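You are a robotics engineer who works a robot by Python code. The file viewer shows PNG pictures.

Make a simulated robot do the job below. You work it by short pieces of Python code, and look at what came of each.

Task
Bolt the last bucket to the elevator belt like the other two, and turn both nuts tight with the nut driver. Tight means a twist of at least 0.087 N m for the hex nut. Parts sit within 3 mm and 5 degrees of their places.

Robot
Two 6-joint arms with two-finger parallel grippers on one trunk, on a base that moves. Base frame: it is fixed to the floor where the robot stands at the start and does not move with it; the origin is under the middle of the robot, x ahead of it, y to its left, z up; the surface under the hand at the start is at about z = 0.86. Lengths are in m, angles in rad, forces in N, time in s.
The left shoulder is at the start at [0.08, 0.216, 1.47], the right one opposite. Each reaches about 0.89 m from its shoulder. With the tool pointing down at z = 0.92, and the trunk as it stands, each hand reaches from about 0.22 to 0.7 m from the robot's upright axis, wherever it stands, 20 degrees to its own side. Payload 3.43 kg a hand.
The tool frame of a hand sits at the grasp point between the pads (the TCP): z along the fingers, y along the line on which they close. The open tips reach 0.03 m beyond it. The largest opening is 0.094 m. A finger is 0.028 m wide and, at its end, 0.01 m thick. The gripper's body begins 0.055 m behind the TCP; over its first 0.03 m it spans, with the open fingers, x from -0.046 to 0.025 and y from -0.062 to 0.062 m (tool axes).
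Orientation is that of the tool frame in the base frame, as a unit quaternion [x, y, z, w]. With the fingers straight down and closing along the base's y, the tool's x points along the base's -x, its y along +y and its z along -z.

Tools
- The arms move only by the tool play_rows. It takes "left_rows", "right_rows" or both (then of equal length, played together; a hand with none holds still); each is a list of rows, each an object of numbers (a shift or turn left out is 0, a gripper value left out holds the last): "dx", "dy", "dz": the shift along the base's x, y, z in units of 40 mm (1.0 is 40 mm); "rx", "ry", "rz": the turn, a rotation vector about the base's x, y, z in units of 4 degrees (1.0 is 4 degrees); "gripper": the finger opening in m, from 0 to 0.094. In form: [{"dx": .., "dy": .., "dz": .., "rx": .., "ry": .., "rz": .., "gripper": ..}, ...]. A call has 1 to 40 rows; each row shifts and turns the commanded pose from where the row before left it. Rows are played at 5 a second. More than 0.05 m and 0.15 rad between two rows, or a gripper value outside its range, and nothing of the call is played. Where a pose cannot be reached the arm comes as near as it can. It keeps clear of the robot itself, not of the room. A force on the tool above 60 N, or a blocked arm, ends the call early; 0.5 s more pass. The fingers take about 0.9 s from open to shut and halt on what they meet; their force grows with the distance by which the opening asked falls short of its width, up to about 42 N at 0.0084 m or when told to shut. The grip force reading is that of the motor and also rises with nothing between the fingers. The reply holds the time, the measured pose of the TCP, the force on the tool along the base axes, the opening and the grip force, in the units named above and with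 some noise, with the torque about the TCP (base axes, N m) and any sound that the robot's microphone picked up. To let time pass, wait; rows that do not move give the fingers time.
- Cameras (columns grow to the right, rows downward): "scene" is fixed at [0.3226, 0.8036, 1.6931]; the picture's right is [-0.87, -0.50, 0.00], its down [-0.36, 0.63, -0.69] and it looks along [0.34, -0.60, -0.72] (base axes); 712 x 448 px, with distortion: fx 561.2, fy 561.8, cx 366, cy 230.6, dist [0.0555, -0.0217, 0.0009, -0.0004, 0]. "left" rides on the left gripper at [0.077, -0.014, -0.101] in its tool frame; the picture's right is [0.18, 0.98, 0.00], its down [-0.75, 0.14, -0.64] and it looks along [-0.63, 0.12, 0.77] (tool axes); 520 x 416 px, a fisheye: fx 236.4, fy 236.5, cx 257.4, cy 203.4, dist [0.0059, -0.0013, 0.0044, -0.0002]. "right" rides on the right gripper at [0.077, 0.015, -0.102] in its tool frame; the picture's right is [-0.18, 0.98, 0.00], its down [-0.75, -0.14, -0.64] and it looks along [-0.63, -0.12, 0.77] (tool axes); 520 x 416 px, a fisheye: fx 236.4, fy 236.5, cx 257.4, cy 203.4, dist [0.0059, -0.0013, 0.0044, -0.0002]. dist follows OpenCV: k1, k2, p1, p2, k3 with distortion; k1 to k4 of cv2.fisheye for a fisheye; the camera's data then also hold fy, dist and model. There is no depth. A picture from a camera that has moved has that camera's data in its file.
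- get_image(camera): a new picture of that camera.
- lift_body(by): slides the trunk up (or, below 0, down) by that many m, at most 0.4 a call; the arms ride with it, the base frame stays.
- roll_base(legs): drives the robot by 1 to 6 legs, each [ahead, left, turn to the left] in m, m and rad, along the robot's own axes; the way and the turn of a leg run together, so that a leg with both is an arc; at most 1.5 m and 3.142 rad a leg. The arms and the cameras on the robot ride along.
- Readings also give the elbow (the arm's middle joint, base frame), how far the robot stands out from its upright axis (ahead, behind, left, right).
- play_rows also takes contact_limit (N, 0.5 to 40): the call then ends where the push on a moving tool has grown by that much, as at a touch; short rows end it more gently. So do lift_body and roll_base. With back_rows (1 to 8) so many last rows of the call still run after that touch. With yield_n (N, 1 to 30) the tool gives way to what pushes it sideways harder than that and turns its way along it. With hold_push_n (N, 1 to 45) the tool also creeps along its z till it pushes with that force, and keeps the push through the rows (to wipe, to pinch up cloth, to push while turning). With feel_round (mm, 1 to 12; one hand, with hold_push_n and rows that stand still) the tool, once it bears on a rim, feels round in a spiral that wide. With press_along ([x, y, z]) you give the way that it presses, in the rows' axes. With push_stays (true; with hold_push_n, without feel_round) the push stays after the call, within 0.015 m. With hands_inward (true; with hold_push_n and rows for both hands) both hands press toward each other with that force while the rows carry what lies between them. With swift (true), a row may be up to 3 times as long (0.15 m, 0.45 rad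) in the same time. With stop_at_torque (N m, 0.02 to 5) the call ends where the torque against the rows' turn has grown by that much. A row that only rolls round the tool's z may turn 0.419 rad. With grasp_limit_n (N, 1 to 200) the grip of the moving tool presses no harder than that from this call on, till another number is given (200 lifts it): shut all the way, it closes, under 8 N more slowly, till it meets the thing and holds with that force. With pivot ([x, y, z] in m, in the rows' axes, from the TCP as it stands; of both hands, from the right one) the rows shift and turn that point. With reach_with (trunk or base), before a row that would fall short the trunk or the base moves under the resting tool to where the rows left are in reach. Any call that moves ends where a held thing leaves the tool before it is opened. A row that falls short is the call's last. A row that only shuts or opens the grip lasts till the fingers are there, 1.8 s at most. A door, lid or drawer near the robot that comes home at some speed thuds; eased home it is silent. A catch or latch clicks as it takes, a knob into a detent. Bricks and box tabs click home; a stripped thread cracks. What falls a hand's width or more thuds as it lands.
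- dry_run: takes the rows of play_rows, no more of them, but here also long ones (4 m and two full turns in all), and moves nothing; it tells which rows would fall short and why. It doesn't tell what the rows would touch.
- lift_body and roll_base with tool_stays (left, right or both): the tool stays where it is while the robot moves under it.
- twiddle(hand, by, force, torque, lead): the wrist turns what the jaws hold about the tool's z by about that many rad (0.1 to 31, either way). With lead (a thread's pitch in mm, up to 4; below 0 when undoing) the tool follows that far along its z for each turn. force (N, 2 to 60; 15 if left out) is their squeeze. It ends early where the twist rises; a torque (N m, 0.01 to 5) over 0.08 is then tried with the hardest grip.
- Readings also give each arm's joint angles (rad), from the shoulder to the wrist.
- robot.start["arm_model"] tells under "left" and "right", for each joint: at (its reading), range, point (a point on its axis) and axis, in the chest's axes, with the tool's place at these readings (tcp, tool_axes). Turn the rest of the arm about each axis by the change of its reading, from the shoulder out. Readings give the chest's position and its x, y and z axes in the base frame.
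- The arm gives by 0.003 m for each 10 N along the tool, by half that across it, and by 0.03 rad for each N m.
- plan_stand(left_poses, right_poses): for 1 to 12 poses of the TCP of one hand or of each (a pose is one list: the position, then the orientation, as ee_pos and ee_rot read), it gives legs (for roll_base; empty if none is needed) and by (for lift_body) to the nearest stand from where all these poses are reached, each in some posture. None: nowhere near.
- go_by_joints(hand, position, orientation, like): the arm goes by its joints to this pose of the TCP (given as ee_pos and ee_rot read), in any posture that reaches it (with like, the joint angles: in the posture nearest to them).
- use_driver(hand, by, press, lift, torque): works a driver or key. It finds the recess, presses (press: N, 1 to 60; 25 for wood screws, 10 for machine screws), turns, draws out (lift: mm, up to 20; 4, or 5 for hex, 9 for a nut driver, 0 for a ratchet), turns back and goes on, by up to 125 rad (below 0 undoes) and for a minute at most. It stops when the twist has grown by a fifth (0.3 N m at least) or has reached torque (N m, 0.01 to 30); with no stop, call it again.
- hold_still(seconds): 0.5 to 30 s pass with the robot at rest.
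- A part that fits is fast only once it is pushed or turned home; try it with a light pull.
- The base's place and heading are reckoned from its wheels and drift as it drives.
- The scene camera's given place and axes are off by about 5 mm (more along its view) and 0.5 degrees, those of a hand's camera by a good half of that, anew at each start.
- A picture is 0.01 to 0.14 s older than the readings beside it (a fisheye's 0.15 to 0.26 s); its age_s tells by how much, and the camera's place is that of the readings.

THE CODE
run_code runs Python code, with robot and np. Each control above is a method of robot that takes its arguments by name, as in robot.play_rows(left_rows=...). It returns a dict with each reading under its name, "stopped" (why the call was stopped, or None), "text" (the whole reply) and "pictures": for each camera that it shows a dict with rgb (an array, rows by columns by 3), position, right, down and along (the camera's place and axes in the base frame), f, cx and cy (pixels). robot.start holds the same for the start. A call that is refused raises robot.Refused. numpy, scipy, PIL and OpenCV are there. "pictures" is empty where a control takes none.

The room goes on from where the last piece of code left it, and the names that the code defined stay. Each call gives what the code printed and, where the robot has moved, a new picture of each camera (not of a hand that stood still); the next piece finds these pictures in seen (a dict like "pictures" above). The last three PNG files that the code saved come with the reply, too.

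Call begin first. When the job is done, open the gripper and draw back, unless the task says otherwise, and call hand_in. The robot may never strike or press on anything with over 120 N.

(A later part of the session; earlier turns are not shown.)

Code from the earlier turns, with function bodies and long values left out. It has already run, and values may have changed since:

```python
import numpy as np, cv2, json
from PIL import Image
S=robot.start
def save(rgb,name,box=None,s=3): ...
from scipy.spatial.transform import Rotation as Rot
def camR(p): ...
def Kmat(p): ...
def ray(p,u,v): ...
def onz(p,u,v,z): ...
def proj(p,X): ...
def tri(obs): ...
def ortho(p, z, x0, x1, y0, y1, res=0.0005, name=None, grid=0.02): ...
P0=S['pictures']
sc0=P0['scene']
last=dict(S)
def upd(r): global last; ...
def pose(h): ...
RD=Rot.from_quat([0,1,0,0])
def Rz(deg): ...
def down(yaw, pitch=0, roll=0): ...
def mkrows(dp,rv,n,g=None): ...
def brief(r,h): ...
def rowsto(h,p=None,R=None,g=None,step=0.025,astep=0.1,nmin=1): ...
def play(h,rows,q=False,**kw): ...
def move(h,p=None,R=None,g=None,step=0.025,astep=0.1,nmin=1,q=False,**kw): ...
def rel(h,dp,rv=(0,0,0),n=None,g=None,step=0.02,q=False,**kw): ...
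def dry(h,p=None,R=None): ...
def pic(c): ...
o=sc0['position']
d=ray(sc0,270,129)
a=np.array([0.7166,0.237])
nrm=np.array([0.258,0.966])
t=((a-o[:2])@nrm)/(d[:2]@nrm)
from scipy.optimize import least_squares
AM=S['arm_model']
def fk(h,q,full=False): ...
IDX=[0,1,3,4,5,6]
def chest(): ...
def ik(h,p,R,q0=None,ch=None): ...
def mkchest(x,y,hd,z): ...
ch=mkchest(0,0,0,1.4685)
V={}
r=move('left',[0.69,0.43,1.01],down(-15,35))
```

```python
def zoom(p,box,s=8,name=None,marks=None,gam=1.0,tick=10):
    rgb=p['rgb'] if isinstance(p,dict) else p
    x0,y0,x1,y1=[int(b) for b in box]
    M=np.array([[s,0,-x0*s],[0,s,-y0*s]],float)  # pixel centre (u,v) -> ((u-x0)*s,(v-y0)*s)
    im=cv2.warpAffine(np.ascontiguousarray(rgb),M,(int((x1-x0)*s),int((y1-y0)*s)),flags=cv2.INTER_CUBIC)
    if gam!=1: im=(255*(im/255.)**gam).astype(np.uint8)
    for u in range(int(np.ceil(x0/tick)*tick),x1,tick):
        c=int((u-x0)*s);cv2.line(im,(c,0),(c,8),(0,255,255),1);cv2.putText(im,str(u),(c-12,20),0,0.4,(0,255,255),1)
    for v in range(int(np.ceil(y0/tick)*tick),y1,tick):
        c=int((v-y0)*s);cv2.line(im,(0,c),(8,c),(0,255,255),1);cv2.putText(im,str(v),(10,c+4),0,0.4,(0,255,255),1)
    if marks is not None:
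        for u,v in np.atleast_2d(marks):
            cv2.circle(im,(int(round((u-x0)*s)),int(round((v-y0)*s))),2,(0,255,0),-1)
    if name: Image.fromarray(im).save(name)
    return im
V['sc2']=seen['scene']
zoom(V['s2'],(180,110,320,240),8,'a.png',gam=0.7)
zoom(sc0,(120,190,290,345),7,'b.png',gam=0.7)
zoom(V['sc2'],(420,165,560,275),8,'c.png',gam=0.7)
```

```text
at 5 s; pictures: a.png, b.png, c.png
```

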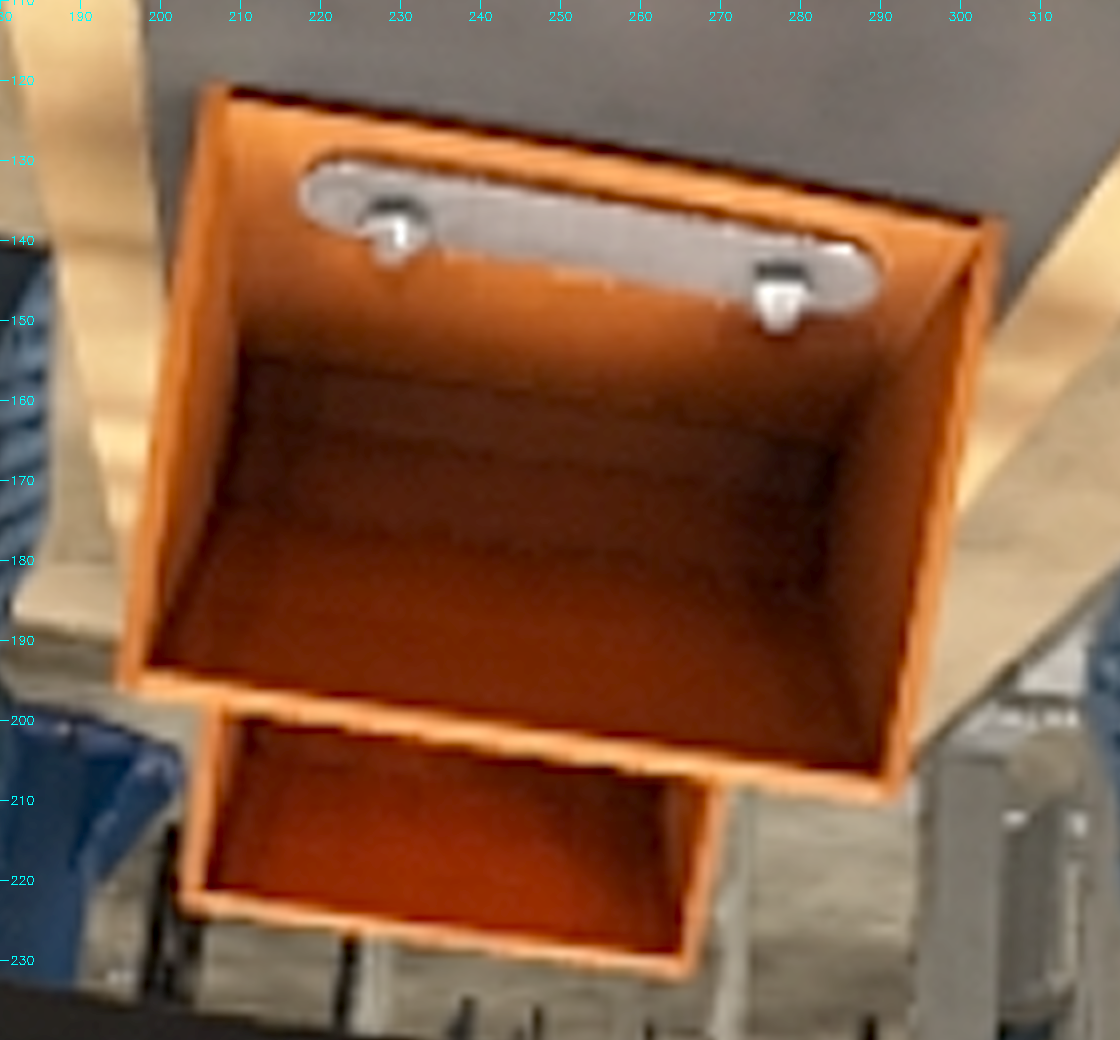

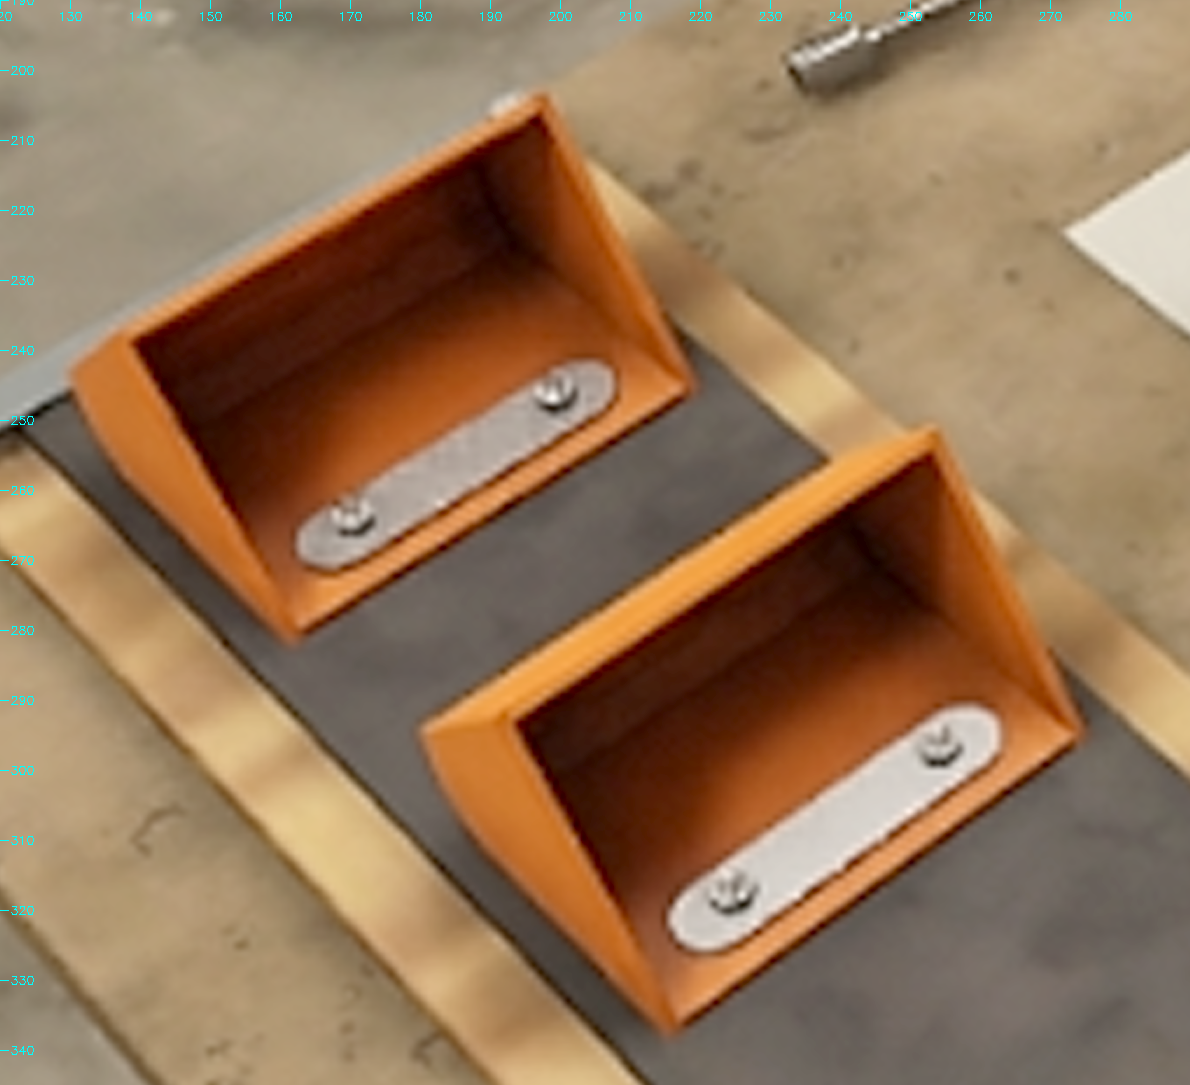

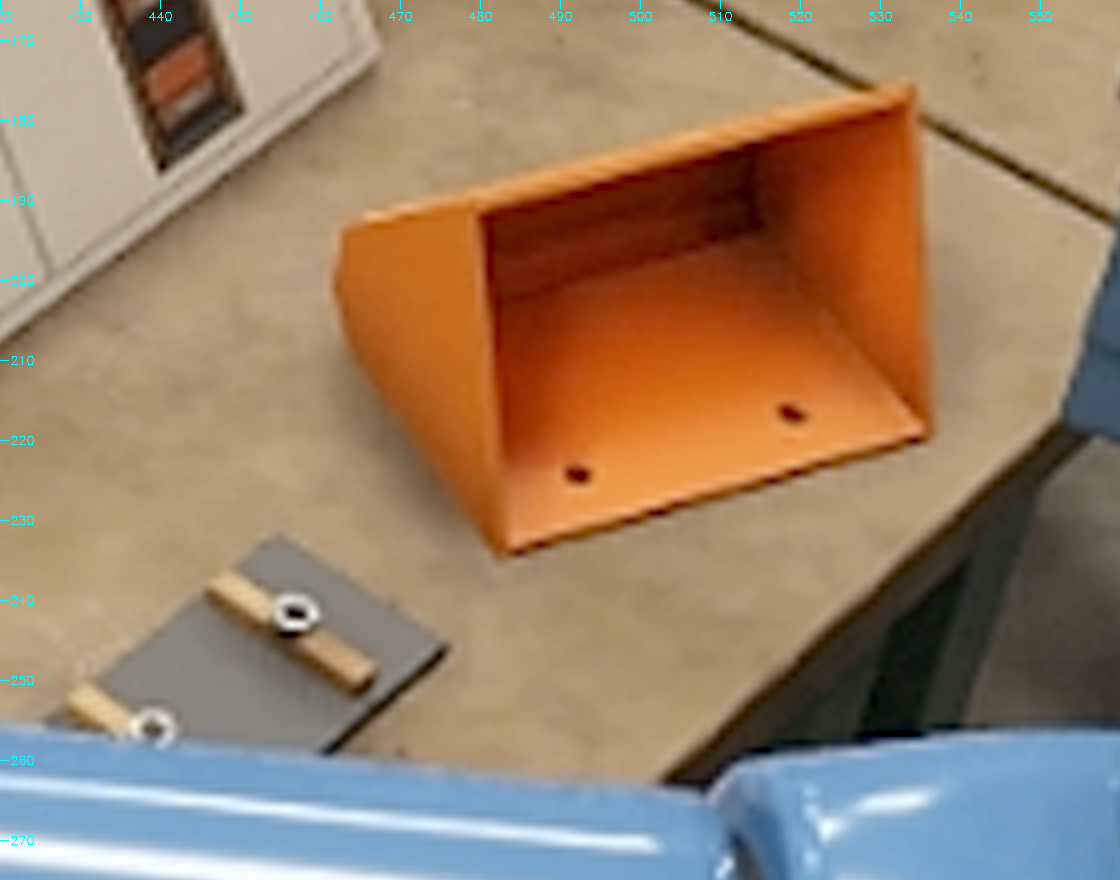

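```python
s2=V['s2'];s1=V['s1']
def T(n,obs):
    X,e=tri(obs);print(n,X,e);return X
bR=T('front bottom right',[(sc0,274.6,294.8),(s2,205.8,120.5)])
bL=T('front bottom left',[(sc0,215.8,338),(s2,305,137.5)])
tR=T('top right',[(sc0,254,250.5),(s2,194.5,196)])
tL=T('top left',[(sc0,191.5,291.5),(s2,292.5,209.8)])
nR=T('nut right',[(sc0,254.2,296.2),(s2,229.3,138.5)])
nL=T('nut left',[(sc0,224.6,317),(s2,277.6,147)])
print(np.linalg.norm(bR-bL),np.linalg.norm(tR-tL),np.linalg.norm(nR-nL),np.degrees(np.arctan2(*(bL-bR)[:2])))
T('studR top',[(s1,582/2.5,291/2.5),(s2,613/2.5,49/2.5),(sc0,318.8,354.2)])
T('studL top',[(s1,749/2.5,322/2.5),(s2,832/2.5,101/2.5),(sc0,288.8,379.3)])
T('boltL',[(s1,926/2.5,231/2.5),(s2,1071/2.5,24/2.5),(sc0,283.2,430.6)])
r0=P0['right'];s=V['sc2']
h1=T('hole R',[(s,519,216.6),(r0,614/2.5,464/2.5)])
h2=T('hole L',[(s,492.3,224.3),(r0,721/2.5,512.5/2.5)])
c1=T('c R',[(s,536.3,219.5),(r0,570/2.5,408/2.5)])
c2=T('c L',[(s,482.8,234.5),(r0,787/2.5,510/2.5)])
print(np.linalg.norm(h1-h2),np.degrees(np.arctan2(*(h2-h1)[:2])),np.degrees(np.arctan2(*(c2-c1)[:2])))
```

```text
front bottom right [0.7568 0.3634 0.9109] [array([ 1. , -1.5]), array([ 2.8, -1. ])]
front bottom left [0.8031 0.4694 0.8934] [array([ 0.4, -5.1]), array([ 5.5, -4.3])]
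top right [0.8051 0.3452 0.9785] [array([ 0.3, -0.3]), array([ 0.5, -0.1])]
top left [0.8427 0.4573 0.9737] [array([ 1. , -2.7]), array([ 3.2, -1.7])]
nut right [0.7838 0.3843 0.9152] [array([ 1.1, -2.2]), array([ 3.6, -1.6])]
nut left [0.8065 0.4374 0.9084] [array([ 1., -4.]), array([ 4.9, -3.1])]
0.11699112768687468 0.11834778058624167 0.05817801025949772 23.600709793662613
studR top [0.634  0.4217 0.9156] [array([ 4.2, -1.9]), array([  2. , -14.1]), array([-2.9, -6.6])]
studL top [0.6568 0.4761 0.9012] [array([ 2.5, -1.8]), array([  3.5, -12.7]), array([-3.7, -6.7])]
boltL [0.6259 0.5442 0.8793] [array([ 0.6, -2.7]), array([  2.5, -12.6]), array([-6.5, -5.5])]
hole R [ 0.4669 -0.088   0.8621] [array([-1.4, -3.1]), array([ 1.6, -5.5])]
hole L [ 0.5073 -0.0394  0.8621] [array([-1.4, -3.3]), array([ 1.7, -5.4])]
c R [ 0.4342 -0.1026  0.8571] [array([-1.8, -3.1]), array([ 1.5, -6. ])]
c L [ 0.5141 -0.0041  0.8599] [array([-1.5, -3.3]), array([ 1.6, -5.3])]
0.06317419209826913 39.73907279083889 39.08396134952012
at 5 s; pictures: none, as the robot has not moved
```

```python
for k in ['s1','s2']:
    print(k,{a:b for a,b in V[k].items() if a!='rgb'})
print({a:b for a,b in seen['left'].items() if a!='rgb'})
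print({a:b for a,b in seen['scene'].items() if a!='rgb'})
p,R=pose('left');print(p+R.apply([0.077,-0.014,-0.101]),R.apply([-0.63,0.12,0.77]))
T('studR top',[(s1,582/2.5,291/2.5),(s2,613/2.5,49/2.5)])
T('studL top',[(s1,749/2.5,322/2.5),(s2,832/2.5,101/2.5)])
T('boltL',[(s1,926/2.5,231/2.5),(s2,1071/2.5,24/2.5)])
T('studR top',[(s1,582/2.5,291/2.5),(sc0,318.8,354.2)])
T('studL top',[(s1,749/2.5,322/2.5),(sc0,288.8,379.3)])
T('boltL',[(s1,926/2.5,231/2.5),(sc0,283.2,430.6)])
l0=P0['left']
T('boltR',[(s1,449/2.5,129/2.5),(l0,766/2.5,553/2.5)])
T('boltR',[(sc0,366,356.5),(l0,766/2.5,553/2.5)])
T('boltR',[(sc0,366,356.5),(s1,449/2.5,129/2.5)])
print(robot.get_image(camera='left')['text'])
```

```text
s1 {'position': array([0.5437, 0.4517, 1.0853]), 'right': array([ 0.0761,  0.9963, -0.0393]), 'down': array([ 0.6432, -0.0189,  0.7654]), 'along': array([ 0.7619, -0.0836, -0.6422]), 'f': 236.4, 'cx': 257.4, 'cy': 203.4, 'fy': 236.5, 'dist': array([ 0.0059, -0.0013,  0.0044, -0.0002]), 'model': 'fisheye', 'age_s': 0.224}
s2 {'position': array([0.5696, 0.4487, 1.05  ]), 'right': array([ 0.1076,  0.9888, -0.1038]), 'down': array([0.2852, 0.0693, 0.956 ]), 'along': array([ 0.9524, -0.1325, -0.2745]), 'f': 236.4, 'cx': 257.4, 'cy': 203.4, 'fy': 236.5, 'dist': array([ 0.0059, -0.0013,  0.0044, -0.0002]), 'model': 'fisheye', 'age_s': 0.229}
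{'position': array([0.5696, 0.4487, 1.05  ]), 'right': array([ 0.1076,  0.9888, -0.1038]), 'down': array([0.2852, 0.0693, 0.956 ]), 'along': array([ 0.9524, -0.1325, -0.2745]), 'f': 236.4, 'cx': 257.4, 'cy': 203.4, 'fy': 236.5, 'dist': array([ 0.0059, -0.0013,  0.0044, -0.0002]), 'model': 'fisheye', 'age_s': 0.229}
{'position': array([0.3226, 0.8036, 1.6931]), 'right': array([-0.8672, -0.498 ,  0.    ]), 'down': array([-0.3597,  0.6265, -0.6914]), 'along': array([ 0.3443, -0.5996, -0.7224]), 'f': 561.2, 'cx': 366.0, 'cy': 230.6, 'fy': 561.8, 'dist': array([ 0.0555, -0.0217,  0.0009, -0.0004,  0.    ]), 'model': 'radial', 'age_s': 0.024}
[0.5717 0.4481 1.0509] [ 0.9537 -0.1322 -0.2778]
studR top [0.5903 0.4375 1.0059] [array([5.2, 7.9]), array([-10.7, -14.8])]
studL top [0.6187 0.4641 0.9707] [array([-2.7,  4.9]), array([ 4.8, -6.8])]
boltL [0.6351 0.548  0.8735] [array([0.5, 3.6]), array([ 0. , -4.6])]
studR top [0.6346 0.4193 0.904 ] [array([ 3. , -7.5]), array([-1.9, -4. ])]
studL top [0.6545 0.4765 0.8955] [array([ 2.4, -7.2]), array([-2.3, -4. ])]
boltL [0.6212 0.5442 0.8775] [array([ 0.7, -7.8]), array([-3.9, -3.4])]
boltR [0.5819 0.3736 0.879 ] [array([ 0.5, -0.8]), array([-0.5,  0.4])]
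boltR [0.572  0.3742 0.8816] [array([-1.5, -3.2]), array([ 2.6, -3.5])]
boltR [0.5923 0.3432 0.809 ] [array([-2.6,  0.4]), array([-3. , -2.2])]
taken
at 5 s; pictures: none, as the robot has not moved
```

```python
def snap(h,key=None,wait=0.5):
    if wait: upd(robot.hold_still(seconds=wait))
    p=dict(pic(h));p['ee']=pose(h);p['base']=np.array(last['robot x, y, heading']);p['q']=np.array(last[h+'_joint angles']);p['hand']=h;p['open']=last[h+'_opening']
    if key: V[key]=p
    return p
views=[([0.64,0.44,0.97],down(-15,10)),([0.63,0.47,0.97],down(30,5)),([0.60,0.48,0.98],down(75,5)),([0.63,0.41,0.97],down(-60,5)),([0.60,0.40,0.98],down(-105,5)),([0.60,0.40,0.95],down(-15,0)),([0.60,0.30,0.97],down(-15,10)),([0.58,0.20,0.96],down(-15,10))]
for i,(p_,R_) in enumerate(views):
    r=move('left',p_,R_,step=0.02,astep=0.12)
    if 'out of reach' in r['text']: print('   short')
    p=snap('left','c%d'%i)
    pe,Re=p['ee'];print('    cam in tool',Re.inv().apply(p['position']-pe),Re.inv().apply(p['along']))
def mosaic(keys,name,cols=3,s=1):
    ims=[V[k]['rgb'] if isinstance(k,str) else k for k in keys]
    while len(ims)%cols: ims.append(np.zeros_like(ims[0]))
    im=np.vstack([np.hstack(ims[i:i+cols]) for i in range(0,len(ims),cols)])
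    save(im,name,None,s)
mosaic(['c%d'%i for i in range(8)],'a.png')
```

```text
left t6.6 pos [0.639  0.4391 0.9683] z [ 0.177 -0.043 -0.983] y [0.259 0.966 0.004] F [-0.3, 1.8, -0.2] T [0.01, 0.03, 0.01] op 0.0938 gf 0.1 stop: None
    cam in tool [ 0.078  -0.0133 -0.1028] [-0.6306  0.1158  0.7674]
left t9.0 pos [0.6286 0.4708 0.9707] z [ 0.078  0.04  -0.996] y [-0.501  0.866 -0.005] F [-0.1, 0.2, -0.4] T [-0.03, 0.02, 0.0] op 0.0938 gf 0.0 stop: None
    cam in tool [ 0.0785 -0.0141 -0.1004] [-0.6316  0.1192  0.766 ]
left t11.2 pos [0.5997 0.4801 0.9789] z [ 0.02   0.081 -0.996] y [-0.967  0.254  0.001] F [0.0, -0.2, 0.0] T [-0.01, -0.03, 0.01] op 0.0938 gf 0.0 stop: None
    cam in tool [ 0.0774 -0.0141 -0.1014] [-0.6316  0.1162  0.7665]
left t16.0 pos [0.6286 0.4083 0.9729] z [ 0.043 -0.078 -0.996] y [ 0.869  0.495 -0.002] F [0.5, -0.3, -0.2] T [0.02, 0.03, 0.02] op 0.0938 gf 0.1 stop: None
    cam in tool [ 0.0775 -0.0139 -0.0992] [-0.6317  0.1161  0.7666]
left t18.2 pos [0.6011 0.401  0.9792] z [-0.021 -0.081 -0.996] y [ 0.966 -0.26   0.001] F [-0.1, -0.5, -0.1] T [-0.03, 0.01, -0.04] op 0.0938 gf 0.1 stop: None
    cam in tool [ 0.0764 -0.0159 -0.0998] [-0.6304  0.1152  0.7676]
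left t22.1 pos [0.5991 0.3989 0.9507] z [ 0.002  0.002 -1.   ] y [0.266 0.964 0.002] F [0.3, 0.1, 0.2] T [0.02, 0.0, -0.02] op 0.0938 gf 0.1 stop: None
    cam in tool [ 0.0774 -0.0136 -0.1005] [-0.6303  0.1163  0.7675]
left t24.2 pos [0.6002 0.2982 0.97  ] z [ 0.167 -0.042 -0.985] y [0.255 0.967 0.002] F [-0.3, 0.1, -0.3] T [-0.01, 0.0, 0.0] op 0.0938 gf 0.0 stop: None
    cam in tool [ 0.0779 -0.0141 -0.1   ] [-0.6317  0.1168  0.7663]
left t26.3 pos [0.5786 0.2004 0.9598] z [ 0.167 -0.042 -0.985] y [0.255 0.967 0.002] F [0.5, -0.9, 0.0] T [0.03, -0.01, 0.02] op 0.0938 gf 0.0 stop: None
    cam in tool [ 0.0778 -0.0154 -0.0999] [-0.6304  0.1148  0.7678]
at 27 s; pictures: scene, left, a.png
```

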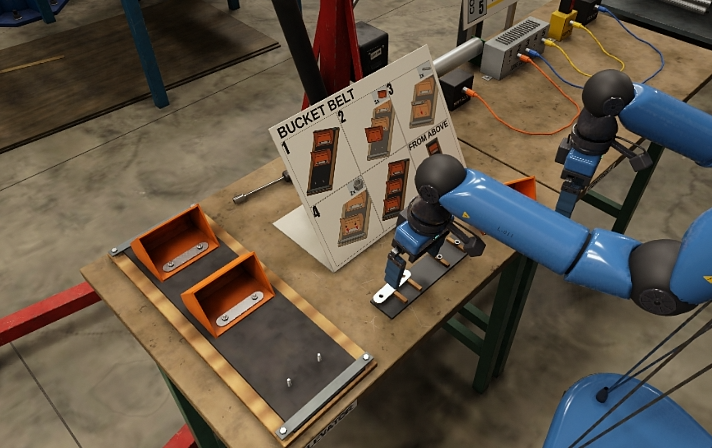

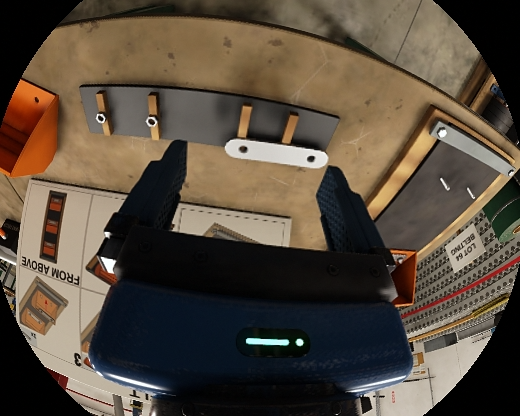

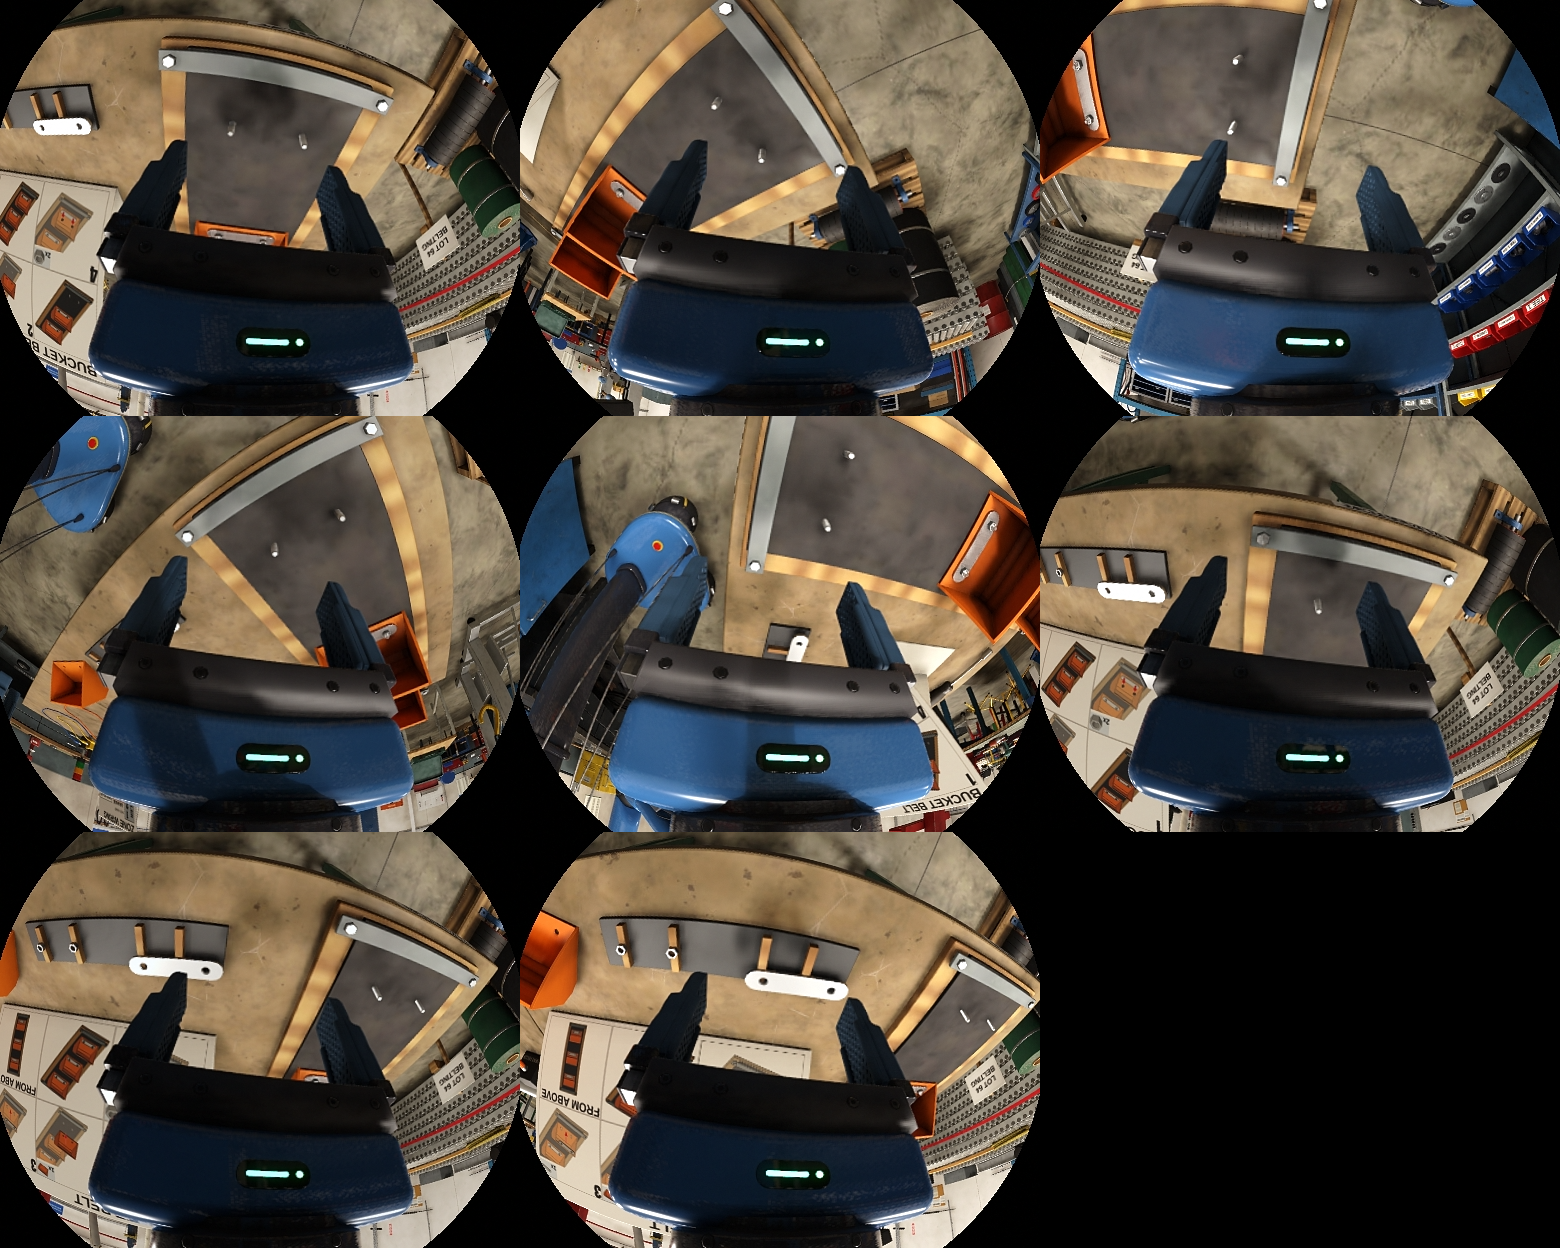

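```python
L=[];C=[];Q=[]
for i in range(6):
    r=upd(robot.hold_still(seconds=0.5));p=pic('left')
    L.append(r['left_ee_pos']);C.append(np.r_[p['position'],p['along']]);Q.append(r['left_joint angles'])
print(np.array(L));print(np.array(C));print(np.array(Q))
print(r['text'])
feat={
'boltR':{'c0':(168,61),'c1':(206,8),'c2':(281,3),'c3':(187,121),'c4':(234,150),'c5':(222,122),'c6':(351,96),'c7':(442,132),'s1':(179.6,51.6)},
'boltL':{'c0':(382,105),'c1':(319,170),'c2':(241,181),'c3':(371,13),'c5':(409,164),'c6':(472,150),'s1':(370.4,92.4),'s2':(428.4,9.6)},
'studR':{'c0':(231,132),'c1':(194,106),'c2':(195,61),'c3':(275,137),'c4':(308,112),'c5':(279,194),'c6':(380,166),'c7':(448,188),'s1':(233,116.4),'s2':(245.2,19.6)},
'studL':{'c0':(304,146),'c1':(242,160),'c2':(190,132),'c3':(342,102),'c4':(331,40),'c6':(423,178),'c7':(474,197),'s1':(299.6,128.8),'s2':(332.8,40.4)},
}
def tiles(fs,name,w=10,s=8,cols=10,gam=1):
    ims=[]
    for n,k,uv in fs:
        x0=int(round(uv[0]))-w;y0=int(round(uv[1]))-w
        im=zoom(V[k],(x0,y0,x0+2*w,y0+2*w),s,marks=[uv],tick=100000,gam=gam)
        cv2.putText(im,'%s %s'%(n,k),(2,12),0,0.45,(0,255,255),1)
        cv2.putText(im,'%.1f %.1f'%tuple(uv),(2,2*w*s-4),0,0.45,(0,255,255),1)
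        ims.append(im)
    mosaic(ims,name,cols)
tiles([(n,k,uv) for n in feat for k,uv in feat[n].items()],'a.png',cols=9)
```

```text
[[0.5801 0.202  0.9609]
 [0.5801 0.202  0.961 ]
 [0.58   0.2019 0.9609]
 [0.58   0.2019 0.9609]
 [0.58   0.2019 0.9609]
 [0.58   0.202  0.9609]]
[[ 0.4854  0.2111  1.0459  0.758  -0.0809 -0.6473]
 [ 0.4854  0.2111  1.0459  0.758  -0.0809 -0.6472]
 [ 0.4854  0.211   1.0459  0.758  -0.0809 -0.6473]
 [ 0.4854  0.211   1.0459  0.758  -0.0809 -0.6473]
 [ 0.4854  0.211   1.0459  0.758  -0.0809 -0.6473]
 [ 0.4854  0.211   1.0459  0.758  -0.0809 -0.6473]]
[[-0.012  0.311  0.     1.457  0.04  -1.6   -0.243]
 [-0.012  0.311  0.     1.457  0.04  -1.6   -0.243]
 [-0.012  0.311  0.     1.457  0.04  -1.6   -0.243]
 [-0.012  0.311  0.     1.457  0.04  -1.6   -0.243]
 [-0.012  0.311  0.     1.457  0.04  -1.6   -0.243]
 [-0.012  0.311  0.     1.457  0.04  -1.6   -0.243]]
time: 29.9
left_ee_pos: [0.58, 0.202, 0.9609]
left_ee_rot: [0.128, 0.988, -0.011, 0.086]
left_wrist_force: [0.7, -0.2, -0.1]
left_mean force: [-0.09, -0.02, 0.16]
left_wrist_torque: [0.0, 0.01, 0.02]
left_opening: 0.0938
left_gripper_force: 0.1
left_joint angles: [-0.012, 0.311, 0.0, 1.457, 0.04, -1.6, -0.243]
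left_elbow: [0.2271, 0.2159, 1.1367]
right_ee_pos: [0.386, -0.0613, 0.9995]
right_ee_rot: [0.0, 1.0, 0.001, 0.0]
right_wrist_force: [-0.2, 0.0, 0.0]
right_mean force: [0.04, 0.16, -0.04]
right_wrist_torque: [0.02, 0.0, 0.0]
right_opening: 0.094
right_gripper_force: 0.0
right_joint angles: [-0.466, 0.0, 0.0, 1.998, 0.002, -1.997, 0.469]
right_elbow: [0.1111, -0.2006, 1.1071]
trunk travel left (down, up): [-0.801, 0.039]
robot x, y, heading: [-0.0004, 0.001, -0.003]
stands out: [0.617, 0.332, 0.305, 0.309]
chest position: [0.0009, 0.0002, 1.4685]
chest axes: [[1.0, 0.0, -0.0002], [0.0, 1.0, 0.0], [0.0002, 0.0, 1.0]]
at 30 s; pictures: scene, a.png
```

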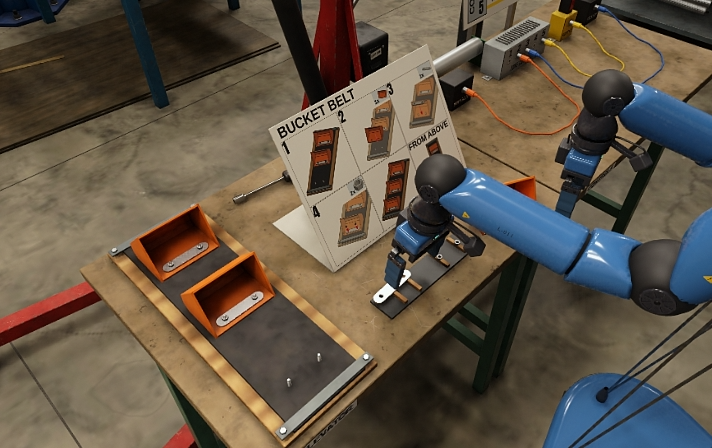

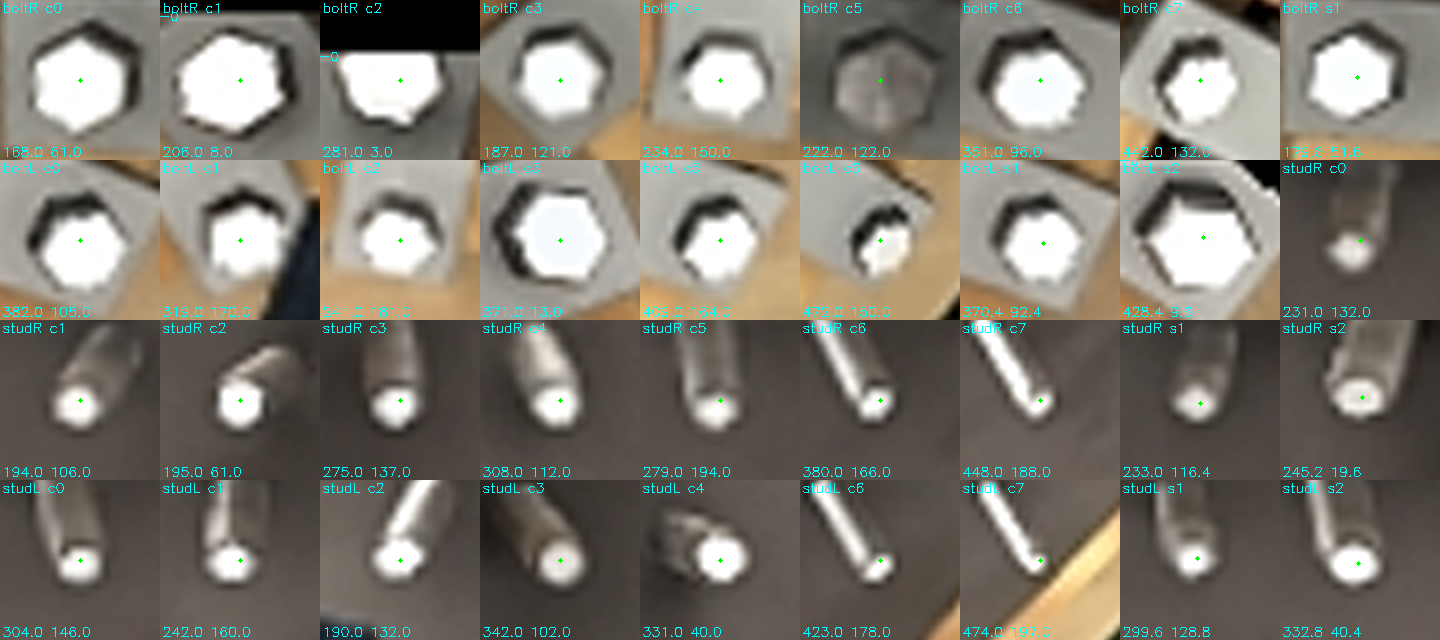

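```python
def cent(p,uv,rad,dark=False,it=4):
    g=p['rgb'].astype(float).min(2) if not dark else 255-p['rgb'].astype(float).max(2)
    u,v=uv
    for _ in range(it):
        yy,xx=np.mgrid[0:g.shape[0],0:g.shape[1]]
        m=np.hypot(xx-u,yy-v)<=rad
        hi=g[m].max();lo=np.percentile(g[m],10)
        w=np.clip((g-(lo+0.55*(hi-lo)))/(0.3*(hi-lo)),0,1)*m
        u,v=(w*xx).sum()/w.sum(),(w*yy).sum()/w.sum()
    return (u,v)
F={}
for n in feat:
    F[n]={}
    for k,uv in feat[n].items():
        if (n,k) in [('boltR','c2'),('boltR','c5'),('boltR','c7'),('boltL','c6')]: continue
        F[n][k]=cent(V[k],uv,7.5 if n[0]=='b' else 3.3)
F['boltR']['c5']=(222.3,123.3);F['boltR']['c7']=(442,132.8);F['boltL']['c6']=(472.6,151.3)
F['studR']['c6']=(379.4,166.3);F['studR']['c7']=(447.7,188.4);F['studL']['c6']=(422.7,178.8);F['studL']['c7']=(473.6,197.6);F['studL']['c2']=(189.7,131.8)
tiles([(n,k,uv) for n in F for k,uv in F[n].items()],'a.png',cols=9)
def corr(p,x):
    q=dict(p);R=camR(p);U,_,Vt=np.linalg.svd(R);R=U@Vt
    q['position']=np.array(p['position'])+R@x[:3];R2=R@Rot.from_rotvec(x[3:6]).as_matrix()
    q['right'],q['down'],q['along']=R2.T
    return q
MOUNT={}
Cs=[V['c%d'%i] for i in range(8)]
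MOUNT['left']=(np.mean([p['ee'][1].inv().apply(p['position']-p['ee'][0]) for p in Cs],0),Rot.from_matrix([p['ee'][1].inv().as_matrix()@camR(p) for p in Cs]).mean())
print(MOUNT['left'][0],MOUNT['left'][1].as_matrix())
def fromee(p):
    q=dict(p);pe,Re=p['ee'];t,Rm=MOUNT[p['hand']]
    q['position']=pe+Re.apply(t);q['right'],q['down'],q['along']=(Re*Rm).as_matrix().T
    return q
def BA(F,src,keys):
    names=list(F)
    X0=[tri([(src(V[k]),*uv) for k,uv in F[n].items() if k in keys])[0] for n in names]
    def f(x):
        res=[]
        for i,n in enumerate(names):
            for k,uv in F[n].items():
                if k in keys: res+=list(proj(corr(src(V[k]),x[:6]),x[6+3*i:9+3*i])-uv)
        return np.r_[res,x[:3]/0.003*0.7,x[3:6]/0.005*0.7]
    s=least_squares(f,np.r_[np.zeros(6),np.ravel(X0)],x_scale=0.001)
    print('rms',np.sqrt(np.mean(s.fun[:-6]**2)),'cal',s.x[:6])
    for i,n in enumerate(names): print(n,s.x[6+3*i:9+3*i])
    return s
keys=['c%d'%i for i in range(8)]
sA=BA(F,lambda p:p,keys);sB=BA(F,fromee,keys)
print(sA.fun.round(1))
```

```text
[ 0.0776 -0.0143 -0.1005] [[ 0.182  -0.7541 -0.631 ]
 [ 0.9833  0.1401  0.1163]
 [ 0.0007 -0.6416  0.767 ]]
rms 0.43954896110402597 cal [ 0.0002 -0.0014 -0.0071  0.0023  0.009  -0.0052]
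boltR [0.5763 0.3756 0.8835]
boltL [0.6215 0.5456 0.8828]
studR [0.6426 0.4156 0.8925]
studL [0.6589 0.4772 0.8927]
rms 0.4620046177792012 cal [ 0.0013 -0.0013 -0.0062  0.0037  0.0028 -0.0068]
boltR [0.5768 0.3753 0.8828]
boltL [0.6228 0.5454 0.8809]
studR [0.6434 0.4152 0.8914]
studL [0.6602 0.4769 0.891 ]
[ 0.5 -0.6 -0.6  0.3  0.1 -0.1  0.2  0.2 -0.   0.1 -0.6 -0.1  0.6 -0.2
 -0.7 -0.3 -0.4  0.1  0.5  0.6  0.6 -0.4 -0.7 -0.2  0.3  0.2 -0.  -0.6
 -0.5  0.3  0.5  0.7  0.3  0.1  0.4  0.  -0.9 -0.2  0.   0.4  0.4 -0.6
 -0.6 -0.3 -0.5  0.1  0.8  0.4  0.4 -0.1  0.4  0.  -0.1  0.6  0.3 -0.9
  0.  -0.3 -1.7  0.3  1.3 -0.7]
at 30 s; pictures: a.png
```

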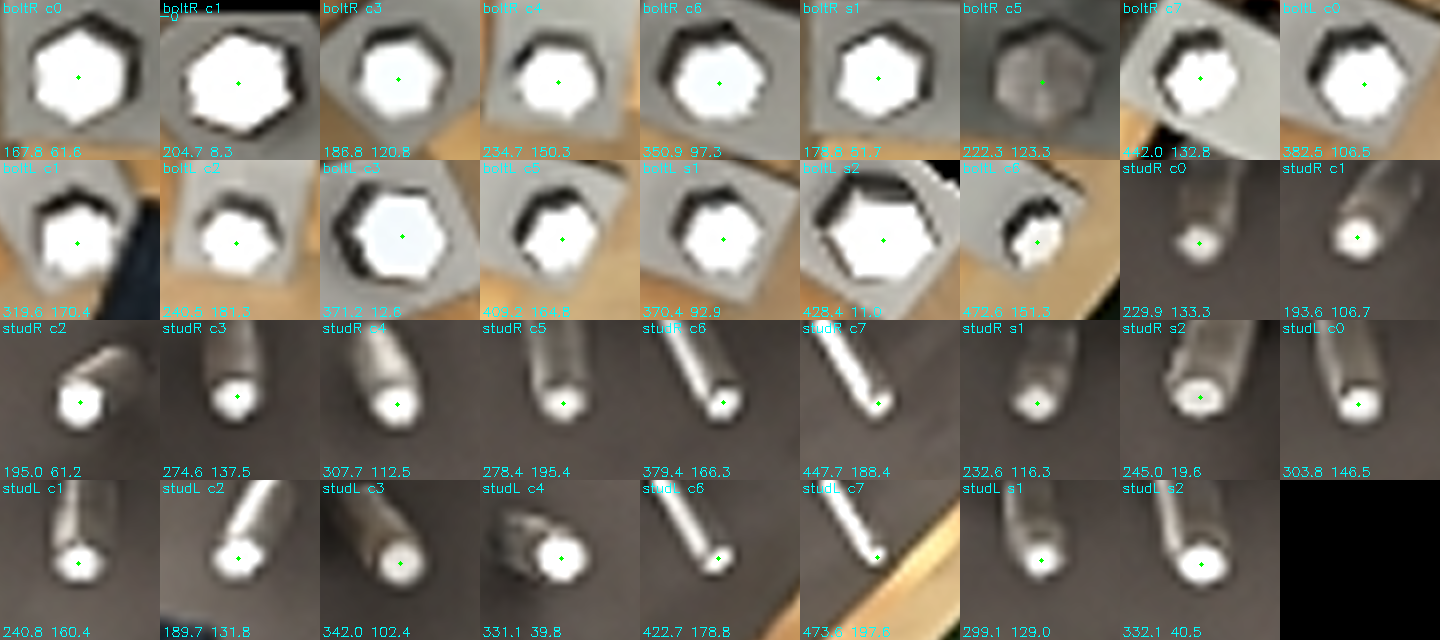

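```python
def avgsrc(p):
    a=fromee(p);q=dict(p)
    q['position']=(a['position']+p['position'])/2
    q['right'],q['down'],q['along']=Rot.from_matrix([camR(a),camR(p)]).mean().as_matrix().T
    return q
sC=BA(F,avgsrc,keys)
for k in keys:
    p=V[k];pp,RR=fk('left',p['q']);cp,cR=chest()
    pw=cp+cR@pp
    t,Rm=MOUNT['left'];Rc=Rot.from_matrix(camR(p))*Rm.inv();pc=p['position']-Rc.apply(t)
    print(k,'ee-fk',(p['ee'][0]-pw)*1000,'cam-fk',(pc-pw)*1000,(p['ee'][1]*Rot.from_matrix(cR@RR).inv()).as_rotvec()*1000,(Rc*Rot.from_matrix(cR@RR).inv()).as_rotvec()*1000)
move('left',[0.60,0.36,0.98],down(-15,10))
views=[([0.68,0.44,0.96],down(-15,40)),([0.63,0.42,0.96],down(-15,10,28)),([0.63,0.47,0.96],down(-15,10,-28)),([0.58,0.45,0.96],down(-15,-12)),([0.64,0.44,0.935],down(-15,15))]
for i,(p_,R_) in enumerate(views):
    r=move('left',p_,R_,step=0.02,astep=0.12)
    if 'out of reach' in r['text']: print('   short')
    p=snap('left','c%d'%(i+8))
X={n:sC.x[6+3*i:9+3*i] for i,n in enumerate(F)}
fs=[]
for i in range(8,13):
    k='c%d'%i
    for n in F:
        uv=proj(corr(avgsrc(V[k]),sC.x[:6]),X[n])
        if 5<uv[1]<400 and 5<uv[0]<515: fs.append((n,k,uv))
tiles(fs,'a.png',cols=9)
mosaic(['c%d'%i for i in range(8,13)],'b.png')
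```

```text
rms 0.34237686771938597 cal [ 0.0007 -0.0013 -0.0067  0.0029  0.006  -0.0059]
boltR [0.5766 0.3754 0.8832]
boltL [0.6221 0.5455 0.8819]
studR [0.643  0.4154 0.892 ]
studL [0.6595 0.477  0.892 ]
c0 ee-fk [-0.2615 -0.7457 -0.1714] cam-fk [-0.8383  0.3595  1.9607] [ 0.0115 -1.4018  1.6534] [-2.32   -0.4974  3.156 ]
c1 ee-fk [-0.3903  0.6171 -0.2436] cam-fk [-1.395   0.7226 -0.3029] [-0.6724  1.1194  0.8254] [1.2818 0.9992 3.3361]
c2 ee-fk [-0.7899 -0.0236 -1.2466] cam-fk [-0.8768  0.2301 -0.3075] [-0.6475 -0.0479  1.6907] [0.0437 0.8474 0.4594]
c3 ee-fk [-1.0123 -1.627   1.0002] cam-fk [-0.5846 -1.6907 -0.1773] [ 0.4863 -0.0223 -0.3757] [-1.1043  0.8064  0.8071]
c4 ee-fk [-0.577  -0.011   0.3681] cam-fk [-2.5285 -0.7252 -0.3089] [-0.6352  2.4733  3.7918] [0.3011 2.3835 2.4424]
c5 ee-fk [-1.0042 -0.6047  0.5067] cam-fk [-0.664   0.0519  0.4026] [ 0.8736 -0.2644  0.2535] [0.183  0.7239 1.3002]
c6 ee-fk [0.0429 0.274  0.2416] cam-fk [-0.0207  0.5602 -0.2372] [-2.0856 -0.0669  3.8652] [-1.07   -1.2184  3.3735]
c7 ee-fk [0.426  0.2872 1.8827] cam-fk [-0.0467 -0.9167  1.196 ] [-2.223  -0.3259  1.7349] [-0.5519  0.6592 -1.3655]
left t31.8 pos [0.5992 0.3606 0.9792] z [ 0.167 -0.045 -0.985] y [0.265 0.964 0.001] F [0.7, 0.6, -0.1] T [-0.01, -0.01, 0.02] op 0.0938 gf 0.0 stop: None
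left t33.5 pos [0.681  0.4382 0.9595] z [ 0.617 -0.17  -0.769] y [ 0.264  0.965 -0.001] F [0.3, -0.7, -0.2] T [0.01, 0.01, 0.01] op 0.0938 gf 0.1 stop: None
left t35.5 pos [0.6314 0.4209 0.96  ] z [ 0.274  0.416 -0.867] y [0.144 0.874 0.464] F [0.7, 0.2, -0.4] T [0.0, -0.05, -0.03] op 0.0938 gf 0.1 stop: None
left t38.1 pos [0.6283 0.4568 0.9609] z [ 0.1   -0.294 -0.951] y [ 0.294  0.922 -0.254] F [-0.7, 0.4, 0.1] T [-0.02, 0.02, 0.02] op 0.0938 gf 0.0 stop: None
   short
left t39.8 pos [0.5802 0.4504 0.9599] z [-0.204  0.048 -0.978] y [ 0.253  0.967 -0.005] F [-0.2, -0.4, 0.5] T [0.01, -0.01, 0.0] op 0.0938 gf 0.1 stop: None
left t41.5 pos [0.6397 0.4395 0.9354] z [ 0.25  -0.057 -0.966] y [0.261 0.965 0.01 ] F [-0.2, 0.2, -0.4] T [0.01, 0.02, 0.0] op 0.0938 gf 0.1 stop: None
at 42 s; pictures: scene, left, a.png, b.png
```

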